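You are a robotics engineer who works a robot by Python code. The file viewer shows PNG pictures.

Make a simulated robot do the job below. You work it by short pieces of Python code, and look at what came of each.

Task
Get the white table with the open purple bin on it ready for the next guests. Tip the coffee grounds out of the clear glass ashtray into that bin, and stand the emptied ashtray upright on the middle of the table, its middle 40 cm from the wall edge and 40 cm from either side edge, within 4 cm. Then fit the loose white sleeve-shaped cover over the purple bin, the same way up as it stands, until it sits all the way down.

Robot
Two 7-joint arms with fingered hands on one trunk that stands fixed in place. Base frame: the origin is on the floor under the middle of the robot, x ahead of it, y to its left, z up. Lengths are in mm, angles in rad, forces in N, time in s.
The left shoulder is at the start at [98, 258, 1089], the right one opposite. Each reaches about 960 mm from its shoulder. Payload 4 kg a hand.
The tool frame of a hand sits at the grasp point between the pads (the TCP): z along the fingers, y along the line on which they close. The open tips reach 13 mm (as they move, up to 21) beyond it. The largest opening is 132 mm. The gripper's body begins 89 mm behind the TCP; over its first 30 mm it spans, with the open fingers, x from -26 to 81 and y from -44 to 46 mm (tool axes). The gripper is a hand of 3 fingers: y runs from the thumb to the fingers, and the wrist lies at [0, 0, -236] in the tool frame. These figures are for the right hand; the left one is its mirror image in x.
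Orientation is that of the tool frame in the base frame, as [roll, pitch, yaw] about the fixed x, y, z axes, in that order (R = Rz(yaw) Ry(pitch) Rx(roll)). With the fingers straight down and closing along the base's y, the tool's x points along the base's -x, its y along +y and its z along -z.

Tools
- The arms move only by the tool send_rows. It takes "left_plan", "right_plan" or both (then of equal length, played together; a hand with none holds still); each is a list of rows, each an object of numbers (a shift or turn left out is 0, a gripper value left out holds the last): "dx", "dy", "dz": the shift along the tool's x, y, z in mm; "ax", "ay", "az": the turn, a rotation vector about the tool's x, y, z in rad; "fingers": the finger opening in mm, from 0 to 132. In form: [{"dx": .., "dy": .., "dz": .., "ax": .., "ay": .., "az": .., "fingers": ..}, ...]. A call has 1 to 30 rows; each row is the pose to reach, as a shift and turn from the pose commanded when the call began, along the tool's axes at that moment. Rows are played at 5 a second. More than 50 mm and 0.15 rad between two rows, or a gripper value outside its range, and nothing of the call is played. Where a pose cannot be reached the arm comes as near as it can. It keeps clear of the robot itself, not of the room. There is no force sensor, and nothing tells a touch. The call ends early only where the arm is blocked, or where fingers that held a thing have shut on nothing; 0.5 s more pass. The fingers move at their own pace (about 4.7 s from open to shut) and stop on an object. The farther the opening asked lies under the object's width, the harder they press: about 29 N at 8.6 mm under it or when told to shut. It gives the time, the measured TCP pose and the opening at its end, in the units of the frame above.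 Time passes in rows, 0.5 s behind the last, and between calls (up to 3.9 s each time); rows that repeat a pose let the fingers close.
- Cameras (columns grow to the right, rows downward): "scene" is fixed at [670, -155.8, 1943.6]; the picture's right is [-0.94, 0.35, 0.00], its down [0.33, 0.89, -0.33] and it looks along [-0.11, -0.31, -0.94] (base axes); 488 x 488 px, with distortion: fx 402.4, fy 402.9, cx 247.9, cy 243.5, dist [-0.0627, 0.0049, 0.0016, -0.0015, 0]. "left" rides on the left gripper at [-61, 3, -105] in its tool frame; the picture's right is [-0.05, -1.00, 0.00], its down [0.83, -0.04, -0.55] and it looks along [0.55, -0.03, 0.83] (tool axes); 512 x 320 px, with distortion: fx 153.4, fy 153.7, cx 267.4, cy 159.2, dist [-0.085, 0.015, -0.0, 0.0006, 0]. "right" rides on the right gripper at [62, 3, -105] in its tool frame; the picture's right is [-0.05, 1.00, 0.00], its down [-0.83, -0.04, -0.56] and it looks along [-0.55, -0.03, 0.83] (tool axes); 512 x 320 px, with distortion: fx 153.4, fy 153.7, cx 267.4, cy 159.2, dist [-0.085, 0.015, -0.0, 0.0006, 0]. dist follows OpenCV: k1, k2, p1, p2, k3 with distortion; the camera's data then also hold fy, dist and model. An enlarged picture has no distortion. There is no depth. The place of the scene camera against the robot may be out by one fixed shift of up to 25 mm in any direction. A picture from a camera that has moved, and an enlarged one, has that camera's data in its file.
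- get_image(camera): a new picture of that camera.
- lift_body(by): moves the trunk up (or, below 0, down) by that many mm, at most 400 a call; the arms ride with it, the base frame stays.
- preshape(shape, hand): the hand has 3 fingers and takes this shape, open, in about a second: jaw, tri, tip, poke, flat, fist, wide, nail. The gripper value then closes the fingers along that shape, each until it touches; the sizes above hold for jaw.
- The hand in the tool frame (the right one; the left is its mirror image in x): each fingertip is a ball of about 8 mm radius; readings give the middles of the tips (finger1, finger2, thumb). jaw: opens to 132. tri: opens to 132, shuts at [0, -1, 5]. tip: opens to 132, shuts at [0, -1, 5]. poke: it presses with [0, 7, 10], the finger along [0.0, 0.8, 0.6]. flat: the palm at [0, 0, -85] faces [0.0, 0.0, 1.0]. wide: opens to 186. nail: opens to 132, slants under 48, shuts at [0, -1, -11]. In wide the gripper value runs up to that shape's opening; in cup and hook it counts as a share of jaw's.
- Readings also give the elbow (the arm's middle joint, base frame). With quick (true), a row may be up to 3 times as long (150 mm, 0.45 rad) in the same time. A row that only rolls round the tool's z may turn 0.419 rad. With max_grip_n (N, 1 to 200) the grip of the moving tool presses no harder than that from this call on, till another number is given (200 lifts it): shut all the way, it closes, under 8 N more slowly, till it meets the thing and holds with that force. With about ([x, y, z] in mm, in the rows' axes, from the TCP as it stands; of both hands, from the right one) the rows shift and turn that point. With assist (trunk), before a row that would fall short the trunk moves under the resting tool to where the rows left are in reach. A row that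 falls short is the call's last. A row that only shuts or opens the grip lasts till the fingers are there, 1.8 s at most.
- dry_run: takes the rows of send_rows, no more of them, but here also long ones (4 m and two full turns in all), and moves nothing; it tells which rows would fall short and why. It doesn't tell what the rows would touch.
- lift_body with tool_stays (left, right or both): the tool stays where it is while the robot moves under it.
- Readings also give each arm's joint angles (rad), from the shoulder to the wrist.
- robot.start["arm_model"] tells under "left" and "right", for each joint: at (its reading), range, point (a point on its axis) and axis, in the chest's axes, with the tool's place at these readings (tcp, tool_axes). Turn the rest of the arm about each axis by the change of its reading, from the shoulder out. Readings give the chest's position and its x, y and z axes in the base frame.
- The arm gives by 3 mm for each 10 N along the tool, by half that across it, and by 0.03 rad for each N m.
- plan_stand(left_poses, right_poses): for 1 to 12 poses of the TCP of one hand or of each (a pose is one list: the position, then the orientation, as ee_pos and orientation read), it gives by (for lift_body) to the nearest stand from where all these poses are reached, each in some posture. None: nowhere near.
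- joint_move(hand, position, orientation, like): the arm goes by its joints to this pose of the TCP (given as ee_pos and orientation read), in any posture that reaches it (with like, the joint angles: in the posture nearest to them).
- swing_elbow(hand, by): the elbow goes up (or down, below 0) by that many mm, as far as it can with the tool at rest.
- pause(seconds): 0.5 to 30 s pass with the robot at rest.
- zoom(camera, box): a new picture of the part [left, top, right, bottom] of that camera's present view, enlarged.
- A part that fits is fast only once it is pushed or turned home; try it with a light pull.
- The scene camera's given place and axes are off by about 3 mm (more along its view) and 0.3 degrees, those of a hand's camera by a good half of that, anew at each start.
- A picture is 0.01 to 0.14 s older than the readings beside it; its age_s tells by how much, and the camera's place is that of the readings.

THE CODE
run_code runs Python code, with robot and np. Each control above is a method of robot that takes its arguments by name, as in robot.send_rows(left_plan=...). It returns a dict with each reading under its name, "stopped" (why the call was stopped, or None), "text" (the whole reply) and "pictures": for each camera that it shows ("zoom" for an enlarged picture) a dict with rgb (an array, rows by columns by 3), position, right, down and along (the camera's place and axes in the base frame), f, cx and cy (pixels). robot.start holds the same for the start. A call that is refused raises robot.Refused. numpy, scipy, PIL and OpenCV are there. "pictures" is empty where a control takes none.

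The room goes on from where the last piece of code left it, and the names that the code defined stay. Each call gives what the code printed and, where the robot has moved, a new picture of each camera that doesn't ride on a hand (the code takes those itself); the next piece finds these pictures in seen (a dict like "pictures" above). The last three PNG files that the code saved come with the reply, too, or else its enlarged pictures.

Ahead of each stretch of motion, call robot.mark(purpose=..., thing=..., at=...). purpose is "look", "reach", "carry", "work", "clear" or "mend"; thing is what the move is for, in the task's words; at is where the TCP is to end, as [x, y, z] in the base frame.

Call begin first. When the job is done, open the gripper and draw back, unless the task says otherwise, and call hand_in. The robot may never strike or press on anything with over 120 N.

Request:
begin()

```text
The code runs in /workdir/runs/start0.
clock: 0.0
left_ee_pos: [491.2, -12.8, 1260.2]
left_orientation: [3.14, -0.002, -3.14]
left_opening: 131.9
left_shape: jaw
left_fingertips: [[-12.3, 74.3, 4.8], [11.7, 74.6, 4.3], [-0.5, -74.5, 3.7]]
left_joint angles: [2.606, 0.187, -1.597, 1.063, -0.932, 2.009, -0.559]
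left_elbow: [346.7, 291.0, 1320.9]
right_ee_pos: [385.9, -553.2, 1262.3]
right_orientation: [3.14, 0.0, -3.141]
right_opening: 131.9
right_shape: jaw
right_fingertips: [[12.1, 73.8, 5.2], [-11.3, 73.8, 3.9], [0.6, -74.6, 3.5]]
right_joint angles: [0.593, 2.347, -0.079, 1.3, -0.887, 2.014, 1.297]
right_elbow: [54.6, -501.6, 1321.1]
trunk travel left (down, up): [-136.0, 326.0]
chest position: [65.1, -3.2, 1098.7]
chest axes: [[0.9625, 0.0009, -0.2711], [-0.0004, 1.0, 0.0019], [0.2711, -0.0017, 0.9625]]
at 0 s; pictures: scene
```

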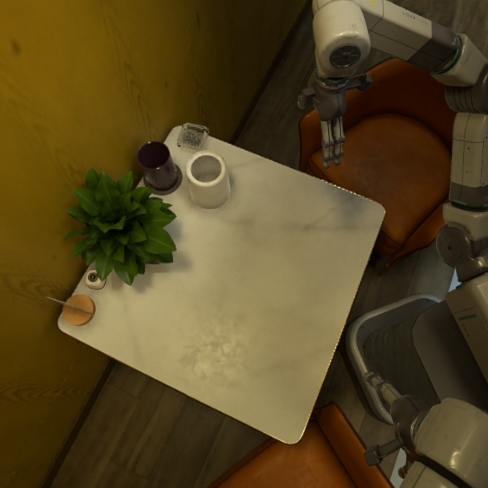

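```python
import numpy as np, cv2
from PIL import Image
print(robot.start.keys())
print({k:v for k,v in robot.start['pictures']['scene'].items() if k!='rgb'})
print(robot.start['arm_model'])
z=robot.zoom(camera='scene', box=[125,110,245,230])
print(z['text'])
print({k:(v if k!='rgb' else v.shape) for k,v in z['pictures']['zoom'].items()})
Z0=z['pictures']['zoom']
Image.fromarray(Z0['rgb']).save('z0.png')
for c in ['left','right']:
    r=robot.get_image(camera=c); Image.fromarray(r['pictures'][c]['rgb']).resize((1024,640)).save(c+'.png')
```

```text
dict_keys(['stopped', 'text', 'clock', 'left_ee_pos', 'left_orientation', 'left_opening', 'left_shape', 'left_fingertips', 'left_joint angles', 'left_elbow', 'right_ee_pos', 'right_orientation', 'right_opening', 'right_shape', 'right_fingertips', 'right_joint angles', 'right_elbow', 'trunk travel left (down, up)', 'chest position', 'chest axes', 'pictures', 'arm_model'])
{'position': array([ 670. , -155.8, 1943.6]), 'right': array([-0.9384,  0.3455,  0.    ]), 'down': array([ 0.3264,  0.8864, -0.3282]), 'along': array([-0.1134, -0.3079, -0.9446]), 'f': 402.4, 'cx': 247.9, 'cy': 243.5, 'fy': 402.9, 'dist': array([-0.0627,  0.0049,  0.0016, -0.0015,  0.    ]), 'model': 'radial', 'age_s': 0.053}
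{'left': {'at': [2.60543, 0.18727, -1.59698, 1.06256, -0.93288, 2.00922, -0.55816], 'range': [[-1.15192, 2.96706], [-0.40143, 2.56563], [-2.56563, 2.56563], [0.03491, 2.51327], [-2.86234, 2.86234], [-2.00713, 2.00713], [-3.00197, 3.00197]], 'point': [[35.5, 186.7, -0.3], [35.6, 260.3, -0.4], [86.4, 279.4, 85.8], [208.6, 293.0, 291.7], [261.6, 221.9, 377.3], [295.7, -6.8, 499.4], [310.7, -6.9, 446.6]], 'axis': [[-0.0005, -1.0, 0.0018], [-0.8617, 0.0014, 0.5074], [-0.4986, -0.1875, -0.8463], [0.8589, 0.0244, -0.5115], [-0.3445, 0.7666, -0.5419], [0.8159, 0.53, 0.2311], [-0.2742, 0.0028, 0.9617]], 'slides': [False, False, False, False, False, False, False], 'tcp': [360.5, -7.4, 272.2], 'tool_axes': [[-0.9617, -0.0004, -0.2741], [0.0004, 1.0, -0.0028], [0.2742, -0.0028, -0.9617]]}, 'right': {'at': [0.59324, 2.34817, -0.07924, 1.30044, -0.88628, 2.01341, 1.29678], 'range': [[-1.15192, 2.96706], [-0.40143, 2.56563], [-2.56563, 2.56563], [0.03491, 2.51327], [-2.86234, 2.86234], [-2.00713, 2.00713], [-3.00197, 3.00197]], 'point': [[35.3, -182.6, 0.4], [35.3, -256.1, 0.5], [-4.9, -328.6, 59.7], [-71.8, -499.5, 214.1], [-5.3, -549.6, 305.0], [193.9, -548.4, 474.4], [208.9, -548.6, 421.5]], 'axis': [[-0.0005, -1.0, 0.0018], [-0.8269, -0.0006, -0.5624], [-0.3948, -0.7115, 0.5813], [-0.3338, 0.7005, 0.6307], [0.7194, -0.243, 0.6507], [0.2607, 0.9628, 0.0713], [0.2736, -0.0029, -0.9619]], 'slides': [False, False, False, False, False, False, False], 'tcp': [258.5, -549.1, 247.1], 'tool_axes': [[-0.9619, -0.0004, -0.2736], [0.0004, 1.0, -0.0029], [0.2736, -0.0029, -0.9619]]}}
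4.01 times; it has an f, cx and cy of its own
{'position': array([ 670. , -155.8, 1943.6]), 'right': array([-0.9384,  0.3455,  0.    ]), 'down': array([ 0.3264,  0.8864, -0.3282]), 'along': array([-0.1134, -0.3079, -0.9446]), 'f': 1612.6, 'cx': 498.8, 'cy': 541.8, 'age_s': 0.053, 'rgb': (488, 488, 3)}
at 0 s; pictures: z0.png, left.png, right.png
```

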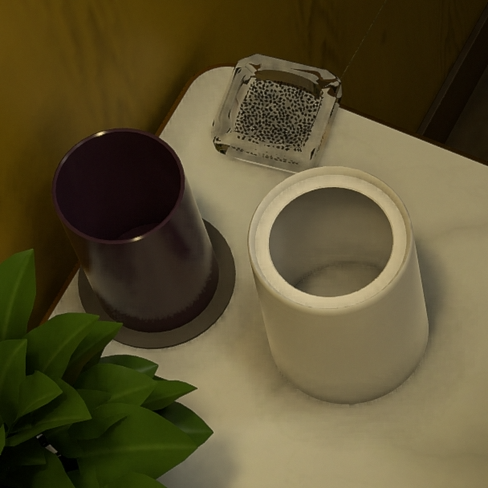

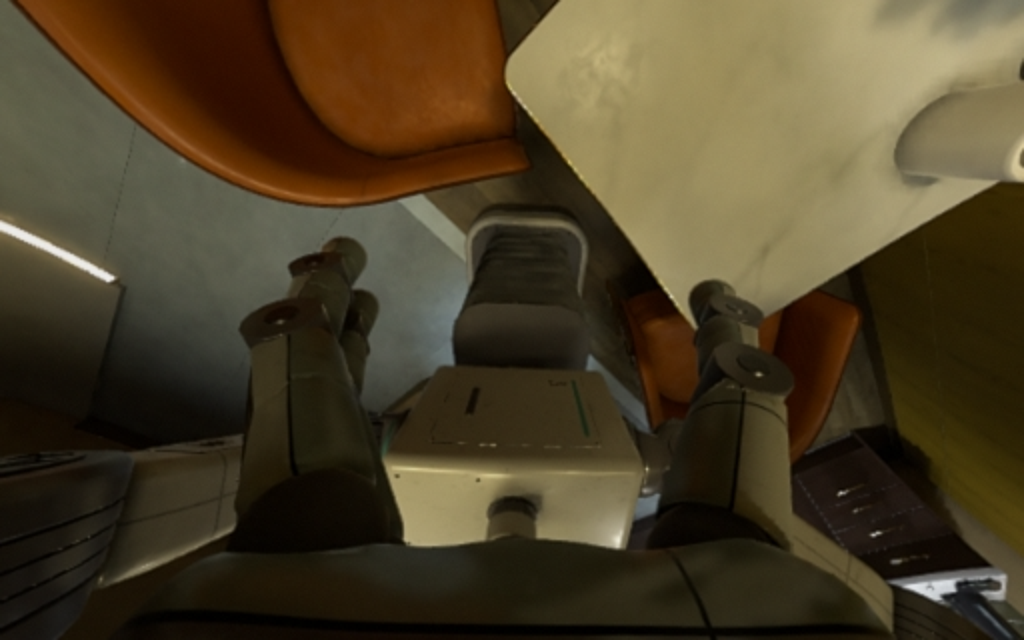

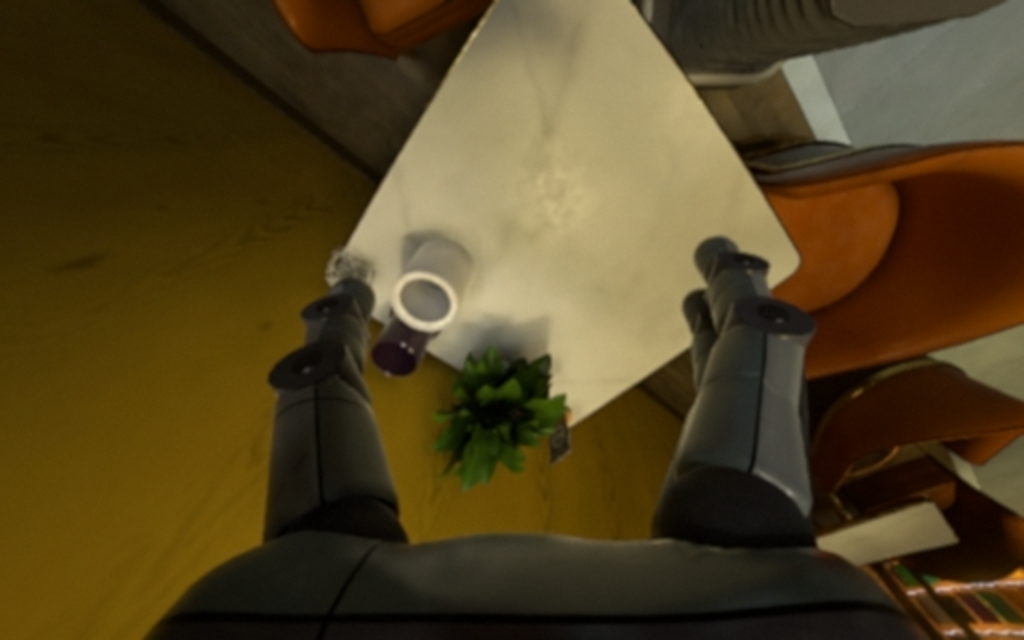

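```python
from scipy.spatial.transform import Rotation as Rot
from scipy.optimize import least_squares
np.set_printoptions(precision=3,suppress=True,linewidth=150)
def Kof(p): return np.array([[p['f'],0,p['cx']],[0,p.get('fy',p['f']),p['cy']],[0,0,1.]])
def Rof(p): return np.array([p['right'],p['down'],p['along']],float)
def ray(p,uv):
    d=p.get('dist',None)
    n=cv2.undistortPointsIter(np.array([[uv]],float),Kof(p),None if d is None else np.array(d,float),None,None,(3,100,1e-9))[0,0]
    v=Rof(p).T@np.array([n[0],n[1],1]); return v/np.linalg.norm(v)
def onz(p,uv,z):
    v=ray(p,uv);o=np.array(p['position'],float);return o+v*(z-o[2])/v[2]
def proj(p,X):
    X=np.atleast_2d(np.array(X,float));c=(X-p['position'])@Rof(p).T
    d=p.get('dist',None)
    return cv2.projectPoints(c,np.zeros(3),np.zeros(3),Kof(p),np.zeros(5) if d is None else np.array(d,float))[0][:,0]
def tri(obs):
    A=np.zeros((3,3));b=np.zeros(3)
    for p,uv in obs:
        v=ray(p,uv);M=np.eye(3)-np.outer(v,v);A+=M;b+=M@p['position']
    X=np.linalg.solve(A,b)
    return X,[np.linalg.norm(np.cross(X-p['position'],ray(p,uv))) for p,uv in obs]
def zoom(c,box,name=None,scale=2):
    p=robot.zoom(camera=c,box=box)['pictures']['zoom']
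    if name:
        im=Image.fromarray(p['rgb']); im.resize((im.width*scale,im.height*scale),Image.LANCZOS).save(name)
    return p
S0=robot.get_image(camera='scene')['pictures']['scene']
R0=robot.get_image(camera='right')['pictures']['right']
L0=robot.get_image(camera='left')['pictures']['left']
Image.fromarray(S0['rgb']).resize((976,976),Image.LANCZOS).save('s.png')
RZ0=zoom('right',[140,105,270,195],'rz.png')
ZA=zoom('scene',[160,112,240,192],'za.png')
print({k:(v if k!='rgb' else v.shape) for k,v in RZ0.items()})
print({k:(v if k!='rgb' else v.shape) for k,v in R0.items()})
```

```text
{'position': array([ 323.4, -550.9, 1366.6]), 'right': array([0.051, 0.999, 0.002]), 'down': array([ 0.832, -0.044,  0.553]), 'along': array([ 0.553, -0.026, -0.833]), 'f': 510.3, 'cx': 478.9, 'cy': 193.0, 'age_s': 0.034, 'rgb': (320, 512, 3)}
{'position': array([ 323.4, -550.9, 1366.6]), 'right': array([0.051, 0.999, 0.002]), 'down': array([ 0.832, -0.044,  0.553]), 'along': array([ 0.553, -0.026, -0.833]), 'f': 153.4, 'cx': 267.4, 'cy': 159.2, 'fy': 153.7, 'dist': array([-0.085,  0.015, -0.   ,  0.001,  0.   ]), 'model': 'radial', 'age_s': 0.034, 'rgb': (320, 512, 3)}
at 0 s; pictures: s.png, rz.png, za.png
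```

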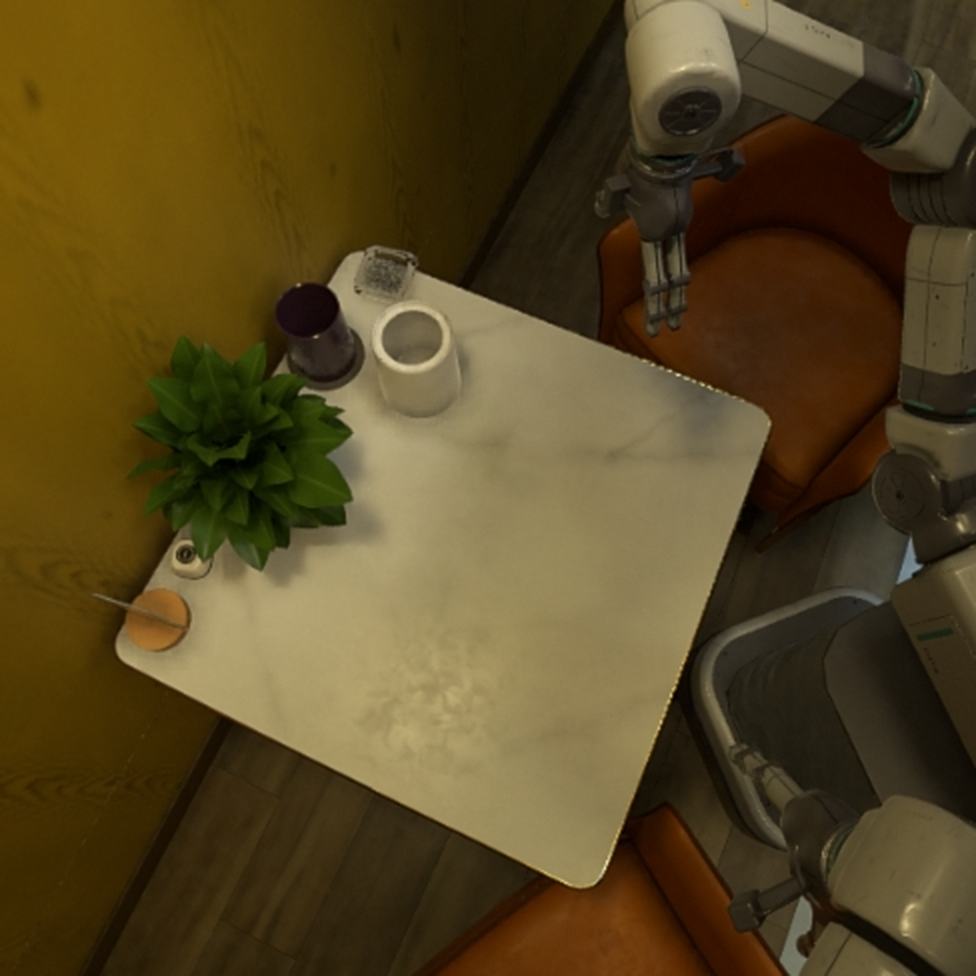

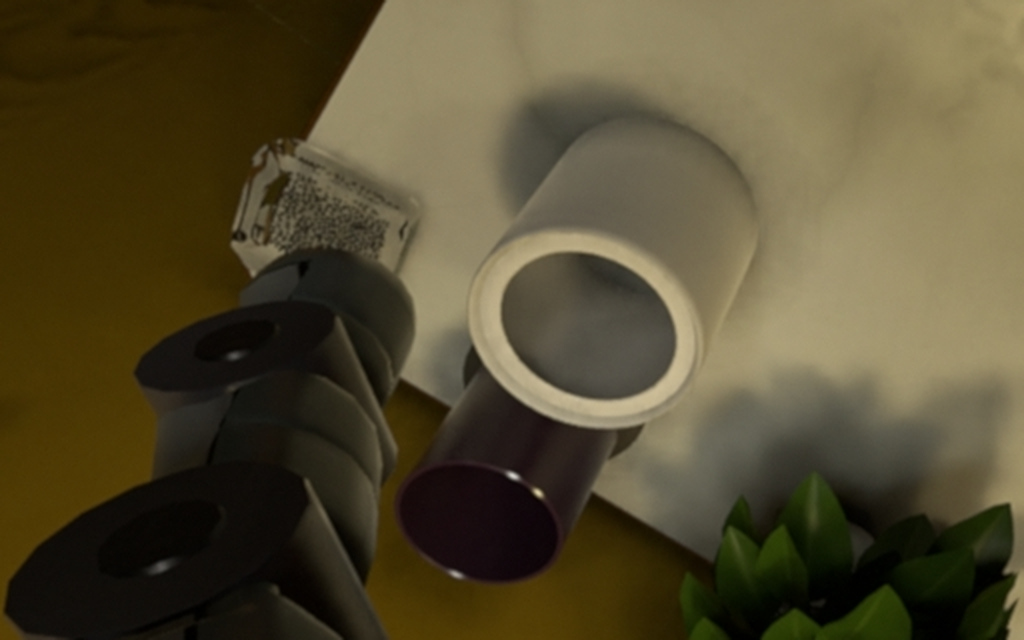

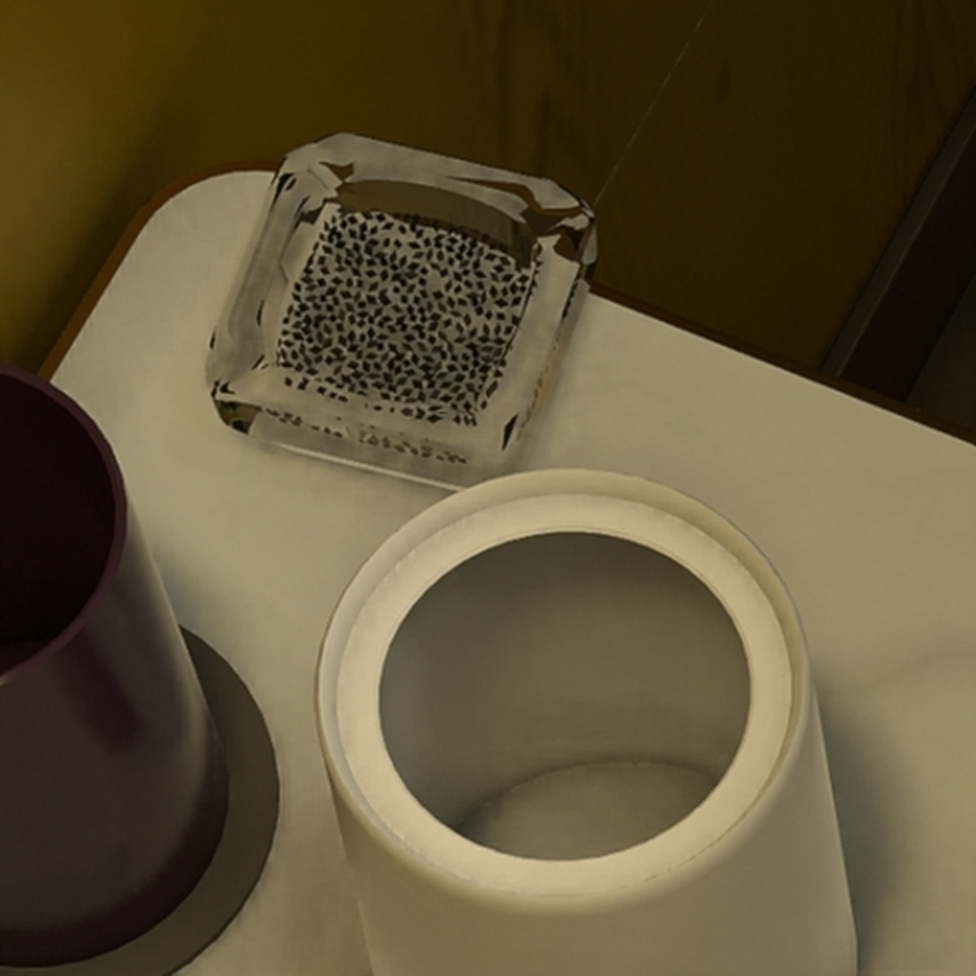

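```python
# rough triangulations
print(tri([(S0,(294,443)),(R0,(400,134)),(L0,(253,39))]))
print(tri([(Z0,(331,241)),(RZ0,(294,162.5))]))
print(tri([(Z0,(119,185)),(RZ0,(240,261))]))
for z in [720,750,780]:
    c=[onz(S0,uv,z) for uv in [(176,122),(388,207),(298,448),(55,328)]]
    print(z,np.array(c),[np.linalg.norm(c[i]-c[(i+1)%4]) for i in range(4)])
RZ1=zoom('right',[150,0,420,230],'rz.png')
LZ1=zoom('left',[240,0,512,170],'lz.png')
ZB=zoom('scene',[130,132,200,202],'zb.png')
```

```text
(array([611.525,  35.704, 766.081]), [np.float64(5.054179016124447), np.float64(6.858596129296504), np.float64(6.361987174450266)])
(array([ 580.148, -754.623,  906.509]), [np.float64(0.9066447252955739), np.float64(0.9066447252956226)])
(array([ 712.211, -854.266,  904.159]), [np.float64(0.5402253585893777), np.float64(0.5402253585894834)])
720 [[  606.512 -1082.5     720.   ]
 [   36.632  -513.907   720.   ]
 [  599.335    56.003   720.   ]
 [ 1167.372  -502.69    720.   ]] [np.float64(805.0227353907148), np.float64(800.8942956371118), np.float64(796.7456394382377), np.float64(806.6858759639861)]
750 [[  608.069 -1059.779   750.   ]
 [   52.161  -505.127   750.   ]
 [  601.067    50.81    750.   ]
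 [ 1155.177  -494.185   750.   ]] [np.float64(785.2853358633191), np.float64(781.2581164371173), np.float64(777.2111762287352), np.float64(786.9076998615672)]
780 [[  609.626 -1037.058   780.   ]
 [   67.689  -496.347   780.   ]
 [  602.8      45.617   780.   ]
 [ 1142.983  -485.68    780.   ]] [np.float64(765.5479363359232), np.float64(761.6219372371226), np.float64(757.6767130192329), np.float64(767.1295237591484)]
at 0 s; pictures: rz.png, lz.png, zb.png
```

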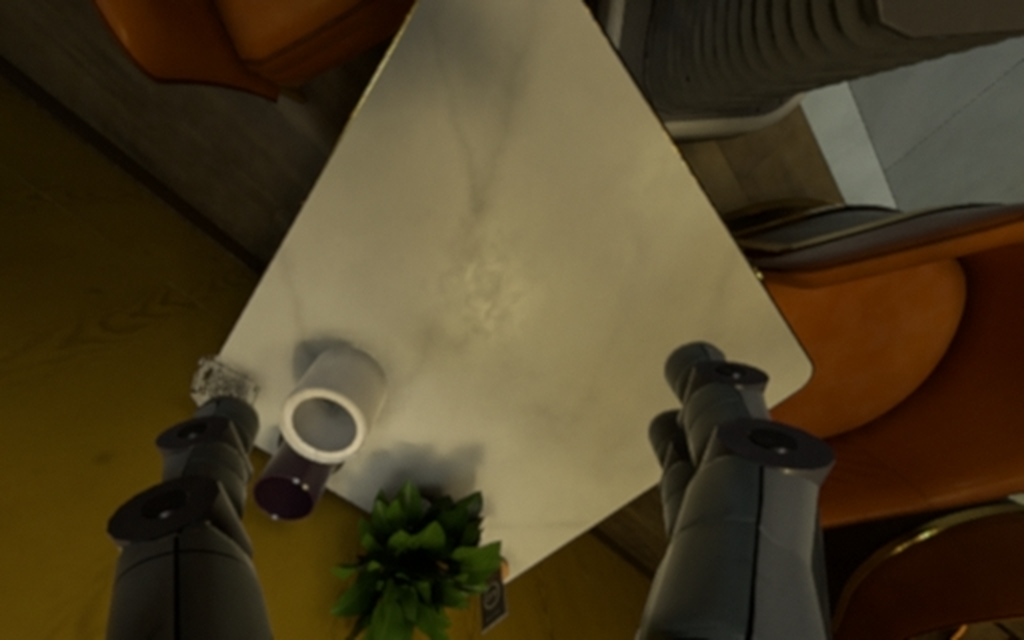

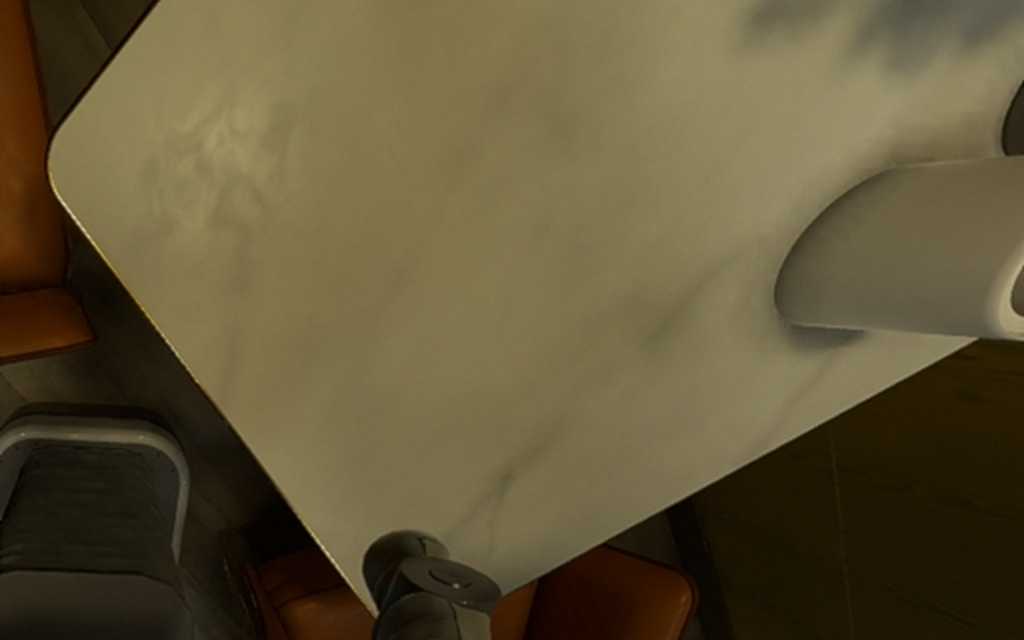

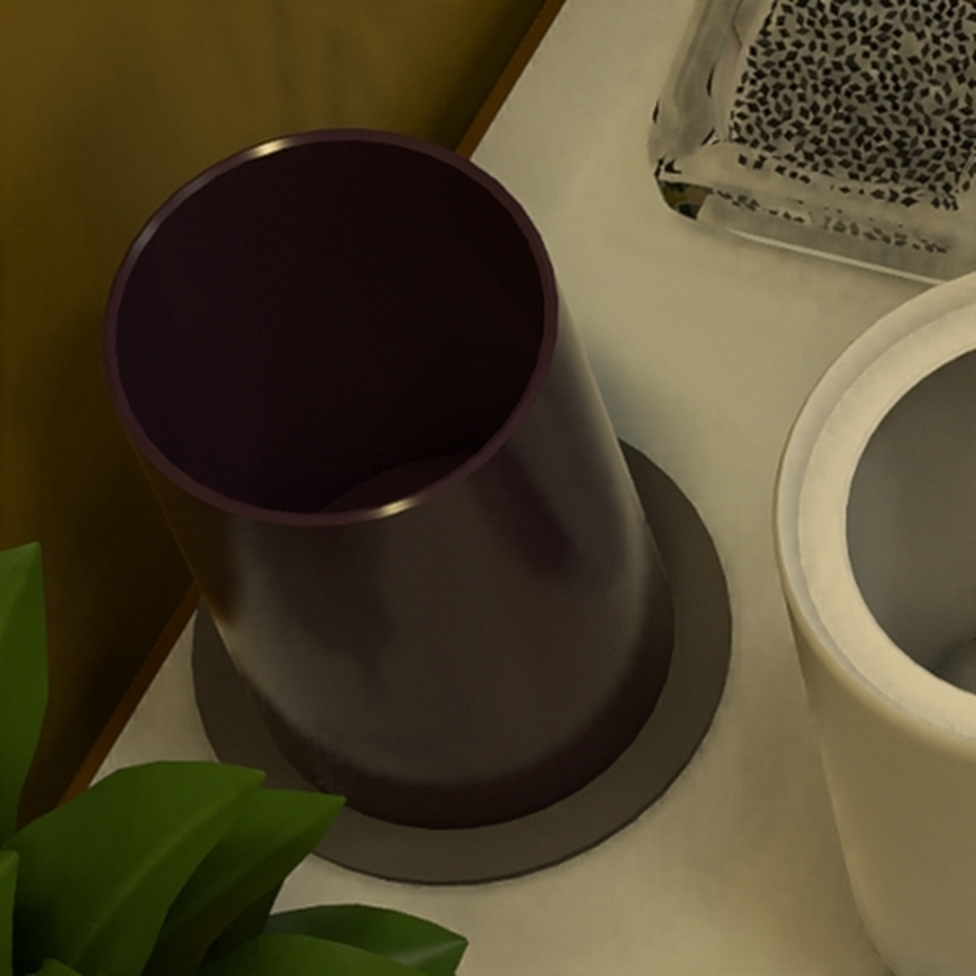

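```python
from scipy.ndimage import map_coordinates, gaussian_filter
def gray(p): return gaussian_filter(p['rgb'].astype(float).mean(2),0.6)
def snapline(p,a,b,n=15,w=5,sign=0):
    g=gray(p);a=np.array(a,float);b=np.array(b,float);t=(b-a)/np.linalg.norm(b-a);nn=np.array([-t[1],t[0]])
    out=[]
    for s in np.linspace(0,1,n):
        c=a+(b-a)*s;ss=np.arange(-w,w+.01,.1);pts=c+ss[:,None]*nn
        v=map_coordinates(g,[pts[:,1],pts[:,0]],order=3,mode='nearest');d=np.gradient(v)
        d=np.abs(d) if sign==0 else d*sign
        out.append(pts[np.argmax(d)])
    return np.array(out)
# edges: 0 wall, 1 right side (toward -x,-y), 2 front, 3 left side
ZS=zoom('scene',[40,100,400,460],'zs.png')
print({k:(v if k!='rgb' else v.shape) for k,v in ZS.items()})
E=[]
E.append((S0,1,snapline(S0,(215,138),(370,199),w=4)))
E.append((S0,2,snapline(S0,(383,222),(305,425),w=4)))
E.append((S0,3,snapline(S0,(70,335),(270,436),w=4)))
E.append((S0,0,snapline(S0,(68,300),(88,268),n=6,w=4)))
E.append((Z0,0,snapline(Z0,(163,130),(187,90),n=6,w=4)))
E.append((RZ1,1,snapline(RZ1,(200,15),(115,170),w=4)))
E.append((RZ1,2,snapline(RZ1,(297,10),(400,172),w=4)))
E.append((RZ1,3,snapline(RZ1,(260,288),(325,245),n=8,w=4)))
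E.append((RZ0,0,snapline(RZ0,(300,249),(350,279),n=6,w=4)))
E.append((RZ0,0,snapline(RZ0,(203,191),(220,202),n=3,w=4)))
E.append((LZ1,1,snapline(LZ1,(260,293),(480,175),w=4)))
E.append((LZ1,2,snapline(LZ1,(35,107),(180,295),w=4)))
E.append((LZ1,3,snapline(LZ1,(33,60),(76,4),n=8,w=4)))
def shifted(p,s,rv=None):
    q=dict(p);q['position']=p['position']+s
    if rv is not None:
        R=Rot.from_rotvec(rv).as_matrix()
        for k in ['right','down','along']: q[k]=R@p[k]
    return q
def isS(p): return abs(p['position'][2]-1943.6)<1
def res(x):
    cx,cy,yaw,h,W1,W2=x[:6];s=x[6:9];r=[]
    for p,e,pts in E:
        q=shifted(p,s) if isS(p) else p
        a=yaw-e*np.pi/2;n=np.array([np.cos(a),np.sin(a)])
        for uv in pts:
            X=onz(q,uv,h);r.append((X[:2]-[cx,cy])@n-(W1 if e%2==0 else W2)/2)
    return np.r_[r,s/10]
f=least_squares(res,[600,-500,-np.pi/4,750,790,790,0,0,0],loss='soft_l1')
print(f.x);i=0
for p,e,pts in E:
    print(e,f.fun[i:i+len(pts)].round(1));i+=len(pts)
```

```text
{'position': array([ 670. , -155.8, 1943.6]), 'right': array([-0.938,  0.345,  0.   ]), 'down': array([ 0.326,  0.886, -0.328]), 'along': array([-0.113, -0.308, -0.945]), 'f': 529.3, 'cx': 281.9, 'cy': 194.1, 'age_s': 0.053, 'rgb': (488, 488, 3)}
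[ 621.272 -502.32    -0.78   739.178  798.779  800.597   16.243    8.979   13.897]
1 [-0.9 -0.6 -1.  -1.4 -1.  -0.5 -1.2 -1.   0.3  1.   1.2  1.9  1.5  1.9  1.6]
2 [-1.4 -1.  -1.1 -1.5 -0.9 -0.5 -0.3  0.7  0.7  0.4  0.5  0.4  0.7  0.9  1. ]
3 [-0.  -0.4 -0.3 -0.2 -0.  -0.  -0.2 -0.3 -0.4  0.2  0.3  0.   0.   0.4  1.1]
0 [  6.2   1.3   0.7   1.1 -14.3   1.1]
0 [-0.6 -0.6 -0.6 -0.6 -0.5 -0.5]
1 [ 1.2  1.8  1.9  1.9  1.8  0.5 -0.4 -0.4  0.1  0.1  0.3  0.8  0.9  1.2  1.2]
2 [ 2.1  1.5  1.5  1.7  1.7  1.9  1.4  1.4  0.9  1.3  0.9  7.1  0.  -0.1 -0.7]
3 [-0.4 -0.1  0.1  0.3  2.4  1.4  1.   1.8]
0 [0.1 0.1 0.4 0.4 0.6 0.9]
0 [-1.  -0.9 -1.1]
1 [-1.8 -0.3 -0.4 -0.5 -0.6 -0.3 -0.7 -0.5 -0.5 -0.6 -0.4 -0.4 -0.8 -0.6 -0.6]
2 [ -1.   -0.9  -1.2  -1.1  -0.8  -0.9  -1.   -2.6  -3.   -2.9  -2.2  -0.3   0.3   0.5 -17.8]
3 [-0.4 -0.4 -0.5 -0.3 -0.3 -0.5 -0.4 -0.4]
at 0 s; pictures: zs.png
```

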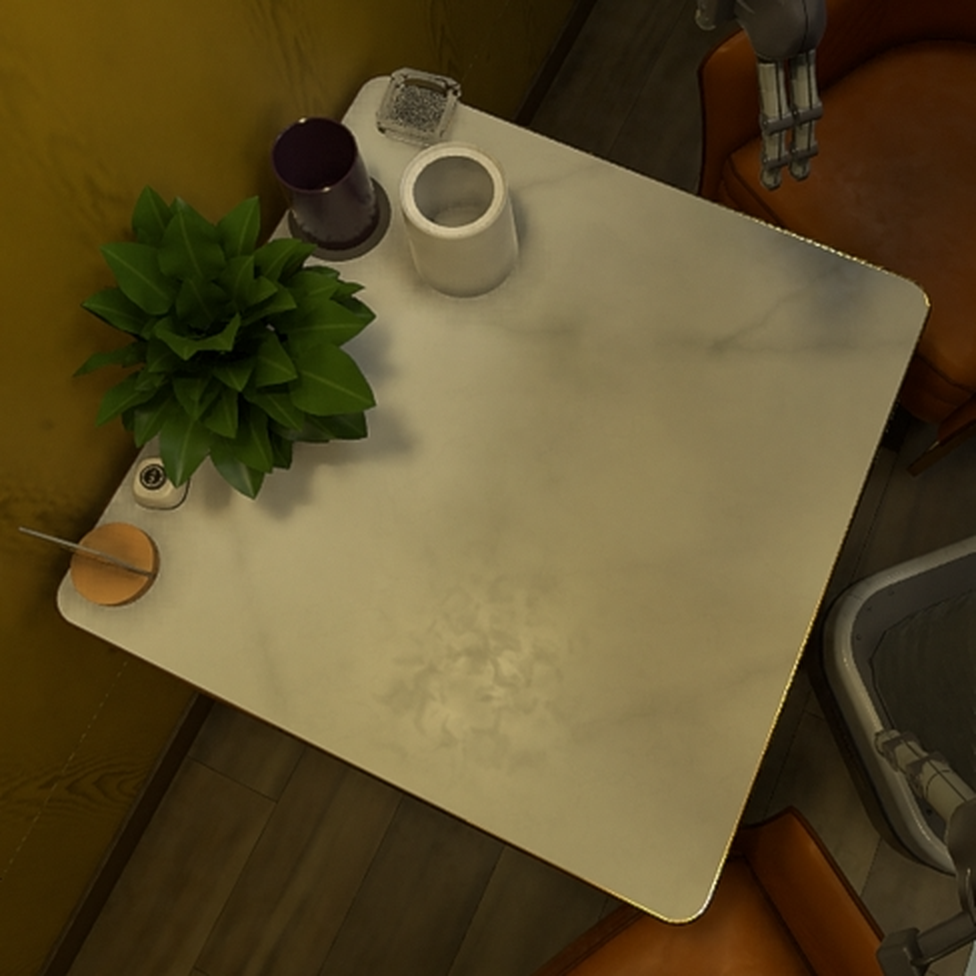

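```python
def snapcurve(p,pts,w=4,sign=0,g=None):
    g=gray(p) if g is None else g;pts=np.array(pts,float);T=np.gradient(pts,axis=0);out=[]
    for c,t in zip(pts,T):
        t=t/np.linalg.norm(t);nn=np.array([-t[1],t[0]]);ss=np.arange(-w,w+.01,.1);q=c+ss[:,None]*nn
        v=map_coordinates(g,[q[:,1],q[:,0]],order=3,mode='nearest');d=np.gradient(v);d=np.abs(d) if sign==0 else d*sign
        out.append(q[np.argmax(d)])
    return np.array(out)
def ell(pts,n=36):
    (x,y),(a,b),t=cv2.fitEllipse(np.array(pts,np.float32));t=np.radians(t);s=np.linspace(0,2*np.pi,n,endpoint=False)
    return np.c_[x+a/2*np.cos(s)*np.cos(t)-b/2*np.sin(s)*np.sin(t),y+a/2*np.cos(s)*np.sin(t)+b/2*np.sin(s)*np.cos(t)]
def h2(pts): return (np.array(pts,float)+.5)/2-.5
C={}
C['hole']=[(ZA,snapcurve(ZA,ell(h2([(379,700),(570,531),(751,690),(570,861),(440,570),(690,815)])),w=4)),
           (RZ0,snapcurve(RZ0,ell(h2([(501,310),(575,252),(676,340),(600,400),(540,380),(640,275)])),w=4))]
C['binrim']=[(ZB,h2([(104,330),(130,245),(200,175),(270,140),(345,127),(430,142),(500,185),(545,250),(557,305),(540,385),(480,465),(400,513),(320,526),(240,515),(160,467),(115,400)])),
             (RZ0,h2([(396,505),(412,473),(465,460),(520,476),(552,503),(564,537),(548,570),(500,584),(450,575),(410,543)]))]
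C['plate']=[(ZB,snapcurve(ZB,h2([(625,442),(680,488),(720,555),(733,630),(720,712),(670,795),(590,855),(520,878),(450,885),(380,878),(320,857)]),w=3)),
            (ZB,h2([(193,650),(200,710),(215,748)])),
            (RZ0,h2([(463,372),(467,353),(640,432),(628,447),(612,457)])),
            (LZ1,h2([(1002,135),(1008,108),(1020,86),(1005,153)]))]
C['covbot']=[(Z0,snapcurve(Z0,[(277,362),(295,385),(320,399),(350,404),(380,398),(405,381),(422,357),(428,335)],w=2)),
             (RZ0,h2([(580,138),(605,121),(640,115),(680,123),(720,150),(748,190),(757,225)])),
             (LZ1,h2([(775,295),(783,262),(810,222),(850,188),(885,171),(781,315)]))]
C['covtop']=[(ZA,h2([(315,690),(335,600),(400,525),(480,483),(570,468),(660,486),(740,535),(795,610),(812,690)])),
             (RZ0,h2([(468,305),(480,360),(520,403),(570,424),(620,429),(665,412),(695,378)]))]
names=list(C)
def camfix(p,x):
    if isS(p): return shifted(p,x[0:3],x[3:6])
    if abs(p['position'][1]-R0['position'][1])<1: return shifted(p,x[6:9],x[9:12])
    return shifted(p,x[12:15],x[15:18])
def res2(x,show=False):
    cx,cy,yaw,h,W=x[:5];cam=x[5:23];bx,by,vx,vy=x[23:27];r=[]
    for p,e,pts in E:
        q=camfix(p,cam)
        a=yaw-e*np.pi/2;n=np.array([np.cos(a),np.sin(a)])
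        for uv in pts:
            X=onz(q,uv,h);r.append(((X[:2]-[cx,cy])@n-W/2)/1.5)
    for i,k in enumerate(names):
        z,rad=x[27+2*i:29+2*i];c=[bx,by] if k in('binrim','plate') else [vx,vy]
        if k=='plate': r.append((z-h-2)/1)
        if k=='covbot': r.append((z-h)/.5)
        for p,pts in C[k]:
            q=camfix(p,cam);rr=[np.linalg.norm(onz(q,uv,z)[:2]-c)-rad for uv in pts]
            if show: print(k,np.round(rr,1))
            r+=list(np.array(rr)/.7)
    return np.r_[r,cam/np.repeat([12,.005,2,.003,2,.003],3)]
x0=np.r_[621,-502,-.78,745,795,np.zeros(18),720,-850,590,-750,905,42,905,47,747,60,745,60,910,55]
f=least_squares(res2,x0,loss='soft_l1',x_scale='jac')
print(f.x[:5],f.x[5:23].reshape(-1,3),f.x[23:27],dict(zip(names,f.x[27:].reshape(-1,2))));res2(f.x,True)
print(np.sqrt(np.diag(np.linalg.inv(f.jac.T@f.jac))))
FX=f.x.copy();CAM=FX[5:23]
```

```text
[ 619.017 -502.957   -0.779  746.93   792.87 ] [[ 9.261  9.273  9.743]
 [-0.003 -0.003  0.001]
 [-0.232  1.293  0.369]
 [-0.003 -0.002  0.002]
 [ 0.027 -1.687 -0.598]
 [-0.002  0.005 -0.002]] [ 726.555 -863.533  591.149 -761.195] {'hole': array([894.873,  46.166]), 'binrim': array([892.932,  50.224]), 'plate': array([748.504,  66.005]), 'covbot': array([747.201,  65.705]), 'covtop': array([902.198,  60.627])}
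hole [ 0.1  0.1  0.1 -0.  -0.  -0.1 -0.1  0.  -0.1  0.1  0.1  0.1  0.1  0.2  0.2  0.2  0.3  0.3  0.2  0.2  0.2  0.1  0.2  0.   0.1  0.1  0.1  0.1  0.1
  0.1  0.1  0.2  0.2  0.2  0.2  0.2]
hole [-0.3 -0.2 -0.3 -0.4 -0.2 -0.  -0.2 -0.1 -0.1  0.   0.1 -0.1 -0.1  0.   0.1 -0.2 -0.3 -0.2 -0.3 -0.2 -0.1 -0.2 -0.2 -0.1 -0.1  0.   0.1 -0.1  0.1
 -0.   0.  -0.1  0.  -0.2 -0.1 -0.3]
binrim [-0.3  0.2 -0.2  0.2  0.5  0.1 -0.3 -0.4 -0.3 -0.5 -0.2  0.6  0.1 -0.  -0.6 -0.6]
binrim [-0.9 -0.1  0.   0.6  0.8  0.2  0.4  0.2  1.9 -0.4]
plate [ 0.5  0.1 -0.4 -0.4 -0.3  0.   0.1  0.3  0.1  0.1  0.1]
plate [ 0.4 -0.1 -0.6]
plate [ 0.4  0.2 -0.9 -0.3 -0. ]
plate [-0.   0.5 -0.3  0.2]
covbot [ 0.7 -2.3  0.3  1.2  0.1 -0.1  1.8  0.2]
covbot [-0.3  1.   1.1  0.8 -0.9 -1.4 -0.2]
covbot [-1.3 -0.5  0.5 -0.  -1.2 -0.3]
covtop [ 0.1  0.6 -0.1 -0.5 -0.5 -1.2 -1.2 -0.1  1.5]
covtop [-0.8  0.6  1.4  0.2  0.8 -0.4  0.2]
[2.32  2.509 0.002 5.013 5.577 3.191 3.744 4.297 0.002 0.002 0.002 1.775 2.479 1.692 0.001 0.002 0.003 1.757 2.797 1.723 0.002 0.002 0.002 3.074
 4.307 2.325 3.621 3.945 0.34  4.03  0.398 4.981 0.505 4.942 0.578 4.001 0.617]
at 0 s; pictures: none, as the robot has not moved
```

```python
ZA2=zoom('scene',[170,115,215,160],'za.png')
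RZ2=zoom('right',[152,118,200,148],'rz.png')
ZW=zoom('scene',[200,0,330,160],'zw.png')
TC=FX[:2].copy();TY=FX[2];TH=748.
U=np.array([np.cos(TY),np.sin(TY),0]);V=np.array([-np.sin(TY),np.cos(TY),0]);ZV=np.array([0,0,1.])
def tf(X): X=np.array(X,float);d=X-np.r_[TC,TH];return np.stack([d@U,d@V,d@ZV],-1)
def ft(u,v,z): return np.r_[TC,TH]+u*U+v*V+z*ZV
cS=lambda p:camfix(p,CAM)
# wall/floor line
for uv in [(238,140),(270,90),(305,25),(113,365),(50,480)]:
    print(uv,tf(onz(cS(S0),uv,0)))
```

```text
(238, 140) [ 391.183 -865.931 -748.   ]
(270, 90) [  365.445 -1266.11   -748.   ]
(305, 25) [  367.57  -1850.789  -748.   ]
(113, 365) [ 408.968  489.172 -748.   ]
(50, 480) [ 417.701 1036.473 -748.   ]
at 0 s; pictures: za.png, rz.png, zw.png
```

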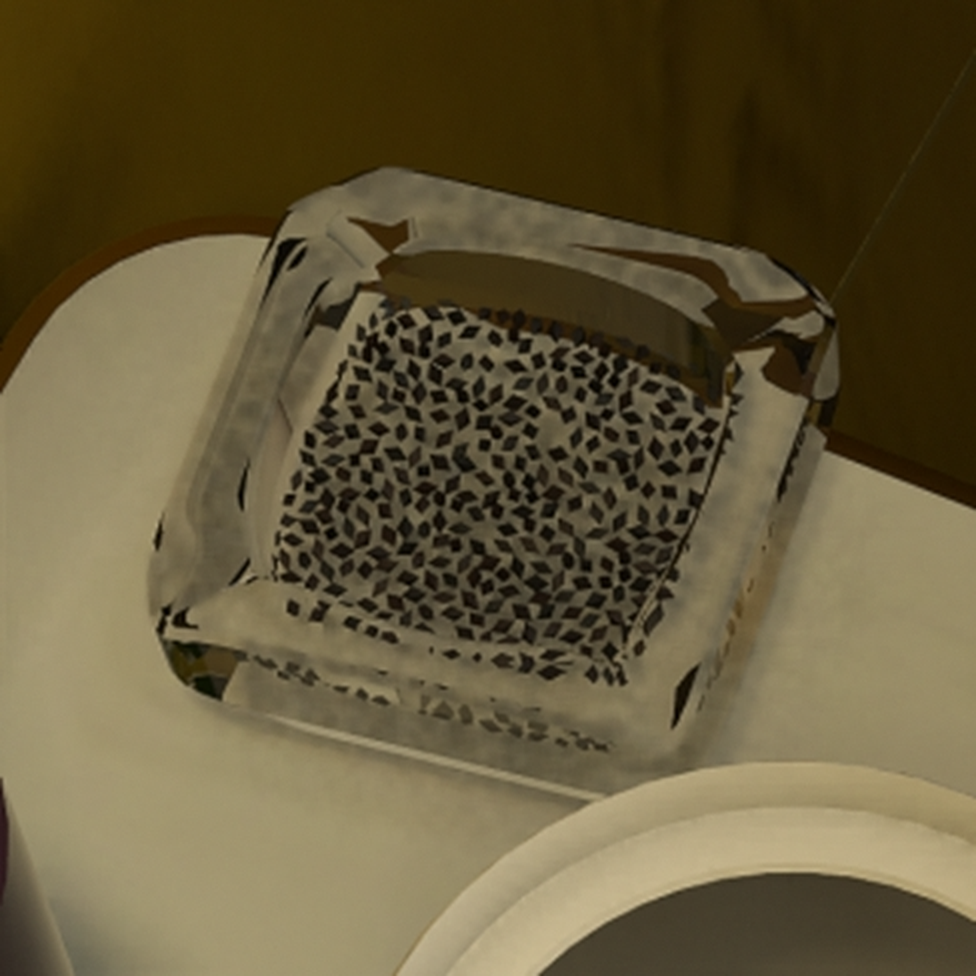

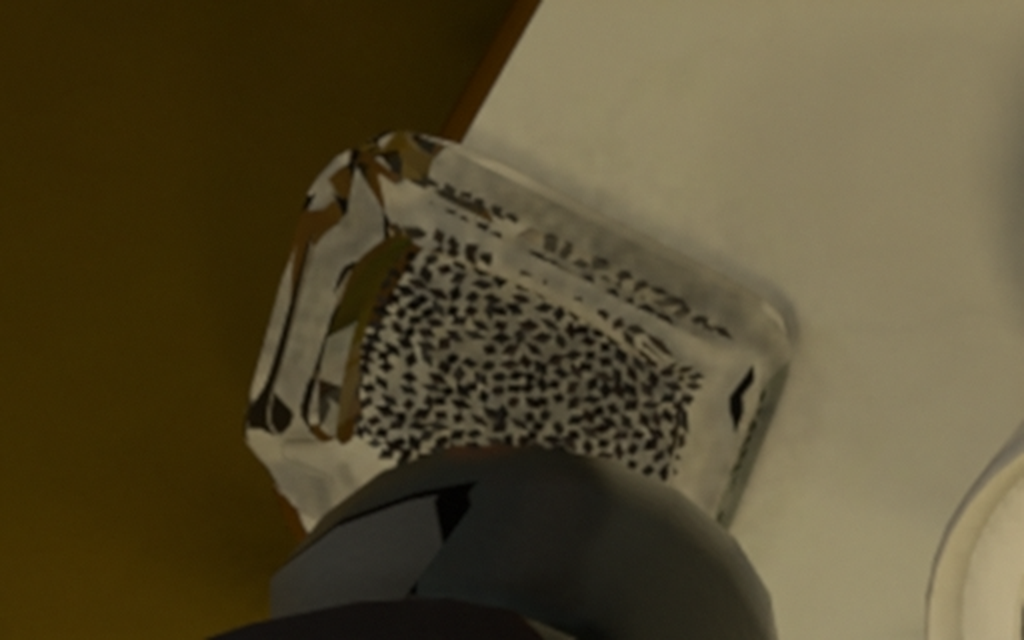

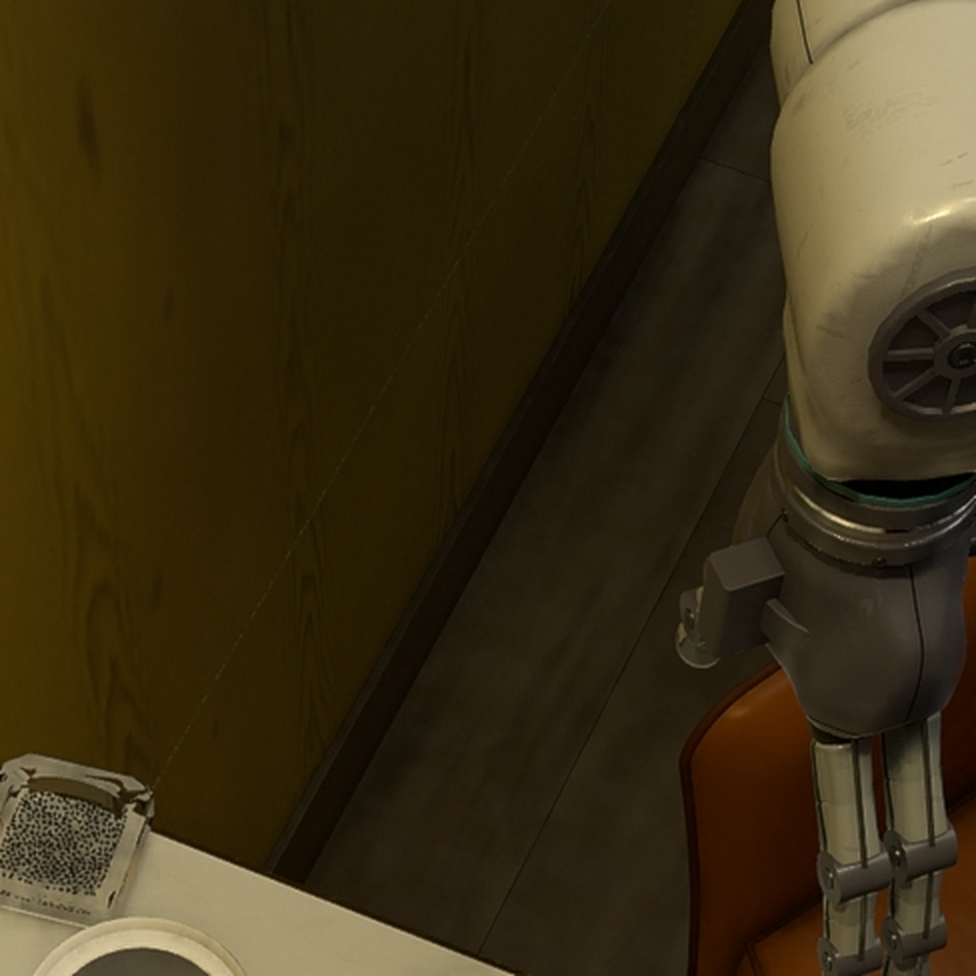

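```python
a,b=cS(ZA2),cS(RZ2)
for pa,pb in [((385,167),(246,438)),((750,248),(305,200)),((832,305),(352,150)),((672,728),(752,368)),((697,660),(737,427)),((288,208),(305,530))]:
    X,e=tri([(a,h2(pa)),(b,h2(pb))]);print(tf(X),e)
print('bottom near edge',[tf(onz(a,h2(p),TH)) for p in [(222,702),(585,803)]])
print('bottom -u edge',[tf(onz(b,h2(p),TH)) for p in [(420,132),(460,143),(770,300),(792,340),(788,368),(728,525)]])
for z in [25,30,35]:
    print(z,np.array([tf(onz(a,h2(p),TH+z)) for p in [(385,167),(750,248),(832,305),(288,208),(148,570),(160,630),(672,728)]]))
    print(z,np.array([tf(onz(b,h2(p),TH+z)) for p in [(246,438),(305,200),(352,150),(752,368)]]))
for z in [8]:
    print(z,np.array([tf(onz(a,h2(p),TH+z)) for p in [(370,300),(730,385),(630,670),(270,580)]]))
w=cS(ZW)
print([tf(onz(w,h2(p),0)) for p in [(305,885),(700,160),(760,40)]])
print([tf(onz(w,h2(p),100)) for p in [(265,870),(735,10)]])
```

```text
[ 342.103 -394.89    31.166] [np.float64(0.43071395605799667), np.float64(0.43071395605792)]
[ 282.581 -407.854   26.41 ] [np.float64(0.9083509720200427), np.float64(0.908350972019932)]
[ 266.708 -405.246   23.895] [np.float64(0.7222204464698224), np.float64(0.7222204464697912)]
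[ 251.514 -319.28    32.051] [np.float64(0.6300120322517768), np.float64(0.6300120322514169)]
[ 237.803 -310.813   71.144] [np.float64(1.0166769871540837), np.float64(1.0166769871539771)]
[ 347.247 -374.606   41.781] [np.float64(1.0921277749944238), np.float64(1.0921277749943712)]
bottom near edge [array([ 333.727, -310.709,    0.   ]), array([ 271.156, -318.216,    0.   ])]
bottom -u edge [array([ 269.864, -401.808,    0.   ]), array([ 266.484, -394.312,    0.   ]), array([ 255.856, -327.494,    0.   ]), array([ 261.68, -319.43,    0.  ]), array([ 268.773, -317.008,    0.   ]), array([ 316.023, -309.5  ,    0.   ])]
25 [[ 345.326 -398.942   25.   ]
 [ 283.878 -409.566   25.   ]
 [ 266.833 -405.269   25.   ]
 [ 356.125 -385.349   25.   ]
 [ 344.764 -314.978   25.   ]
 [ 337.772 -305.863   25.   ]
 [ 254.811 -323.504   25.   ]]
25 [[ 347.108 -396.162   25.   ]
 [ 282.773 -407.549   25.   ]
 [ 265.173 -404.396   25.   ]
 [ 256.012 -319.822   25.   ]]
30 [[ 342.984 -395.999   30.   ]
 [ 281.795 -406.578   30.   ]
 [ 264.823 -402.299   30.   ]
 [ 353.736 -382.463   30.   ]
 [ 342.424 -312.39    30.   ]
 [ 335.461 -303.314   30.   ]
 [ 252.852 -320.88    30.   ]]
30 [[ 342.691 -394.857   30.   ]
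 [ 278.897 -406.148   30.   ]
 [ 261.445 -403.021   30.   ]
 [ 252.361 -319.16    30.   ]]
35 [[ 340.641 -393.056   35.   ]
 [ 279.713 -403.589   35.   ]
 [ 262.813 -399.329   35.   ]
 [ 351.348 -379.577   35.   ]
 [ 340.084 -309.803   35.   ]
 [ 333.151 -300.765   35.   ]
 [ 250.893 -318.257   35.   ]]
35 [[ 338.274 -393.552   35.   ]
 [ 275.022 -404.747   35.   ]
 [ 257.717 -401.647   35.   ]
 [ 248.711 -318.497   35.   ]]
8 [[ 343.589 -384.8      8.   ]
 [ 282.072 -394.576    8.   ]
 [ 272.574 -339.332    8.   ]
 [ 333.708 -330.301    8.   ]]
[array([ 396.452, -830.232, -748.   ]), array([  393.195, -1838.569,  -748.   ]), array([  398.039, -2029.434,  -748.   ])]
[array([ 405.682, -771.895, -648.   ]), array([  407.017, -1939.482,  -648.   ])]
at 0 s; pictures: none, as the robot has not moved
```

```python
def Rz(a): return Rot.from_euler('z',a).as_matrix()
def Rtool(yaw_t,pitch):
    # yaw in table frame (deg, 0 = toward wall), pitch down (deg); camera on top
    y=TY+np.radians(yaw_t);p=np.radians(pitch)
    fw=np.array([np.cos(y),np.sin(y),0]);z=fw*np.cos(p)-ZV*np.sin(p);x=fw*np.sin(p)+ZV*np.cos(p)
    return np.c_[x,np.cross(z,x),z]
def eul(R): return Rot.from_matrix(R).as_euler('xyz')
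def Rm(e): return Rot.from_euler('xyz',e).as_matrix()
def pose6(p,R): return [float(v) for v in np.r_[p,eul(R)]]
def torows(poses,p0,R0_,fing=None):
    rows=[]
    for i,(p,R) in enumerate(poses):
        d=R0_.T@(p-p0);a=Rot.from_matrix(R0_.T@R).as_rotvec()
        r=dict(zip(['dx','dy','dz','ax','ay','az'],[float(v) for v in np.r_[d,a]]))
        if fing is not None:
            fv=fing[i] if hasattr(fing,'__len__') else fing
            if fv is not None: r['fingers']=float(fv)
        rows.append(r)
    return rows
st=robot.start
P_=np.array(st['right_ee_pos'],float);R_=Rm(st['right_orientation'])
ASH=ft(303.5,-357.5,15);print(ASH)
BIN=np.r_[FX[23:25],893];COV=np.r_[FX[25:27],902];print(tf(BIN),tf(COV))
for ph in [30,40,45,50,60]:
    print(ph,robot.plan_stand(right_poses=[pose6(ASH,Rtool(9,ph))])['text'])
for ph in [0,20,45,60,75,90]:
    print('cover',ph,robot.plan_stand(right_poses=[pose6(COV-[0,0,30],Rtool(0,ph)),pose6(BIN+[0,0,150],Rtool(0,ph)),pose6(BIN+[0,0,-20],Rtool(0,ph))])['text'])
print(robot.dry_run(right_plan=torows([(ASH+[0,0,100],Rtool(9,40)),(ASH,Rtool(9,40))],P_,R_)))
```

```text
[ 583.608 -970.573  763.   ]
[ 329.939 -180.887  145.   ] [ 161.692 -203.271  154.   ]
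30 by: -100.0
40 by: -100.0
45 by: -100.0
50 by: None
60 by: None
code8:28: UserWarning: Gimbal lock detected. Setting third angle to zero since it is not possible to uniquely determine all angles.
  print('cover',ph,robot.plan_stand(right_poses=[pose6(COV-[0,0,30],Rtool(0,ph)),pose6(BIN+[0,0,150],Rtool(0,ph)),pose6(BIN+[0,0,-20],Rtool(0,ph))])['text'])
cover 0 by: -100.0
cover 20 by: -100.0
cover 45 by: None
cover 60 by: None
cover 75 by: None
cover 90 by: None
{'stopped': None, 'text': 'every row is in reach\nright fingertips at the last pose, as now bent (base frame): [[547.0, -1038.0, 771.0], [535.0, -1029.0, 752.0], [627.0, -912.0, 762.0]]', 'every row is in reach': '', 'right fingertips at the last pose, as now bent (base frame)': [[547.0, -1038.0, 771.0], [535.0, -1029.0, 752.0], [627.0, -912.0, 762.0]], 'pictures': {}}
at 0 s; pictures: scene
```

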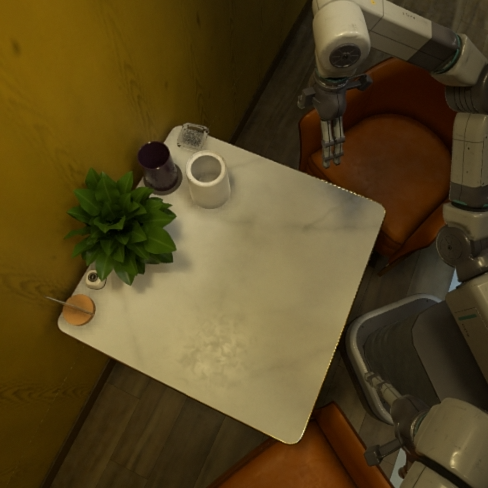

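```python
from PIL import ImageDraw
def show(p,name,pts=[],lines=[],scale=2,gamma=1.0):
    a=(255*(p['rgb']/255.)**gamma).astype(np.uint8)
    im=Image.fromarray(a);im=im.resize((im.width*scale,im.height*scale),Image.LANCZOS);d=ImageDraw.Draw(im)
    for X in pts:
        u,v=(proj(p,X)[0]+.5)*scale-.5;d.ellipse([u-3,v-3,u+3,v+3],outline=(255,0,0))
    for L in lines:
        q=(proj(p,L)+.5)*scale-.5;d.line([tuple(x) for x in q],fill=(0,255,255),width=1)
    im.save(name)
ZH=zoom('scene',[270,30,410,170]);ZL=zoom('scene',[350,358,480,488])
T=lambda q:P_+np.array(q,float)@R_.T
show(cS(ZH),'zh.png',pts=[T(q) for q in [(0,0,0),(12,74,5),(-12,74,5),(0,-75,4),(62,3,-105),(0,0,-236),(0,0,-85)]],lines=[T([(-100,0,-150),(100,0,-150)])],gamma=.6)
PL=np.array(st['left_ee_pos']);RL=Rm(st['left_orientation']);TL=lambda q:PL+np.array(q,float)@RL.T
show(cS(ZL),'zl.png',pts=[TL(q) for q in [(0,0,0),(12,74,5),(-12,74,5),(0,-75,4),(-62,3,-105),(0,0,-236),(0,0,-85)]],lines=[TL([(-100,0,-150),(100,0,-150)])],gamma=.6)
ZP=zoom('scene',[60,150,200,290],'zp.png')
```

```text
at 0 s; pictures: zh.png, zl.png, zp.png
```

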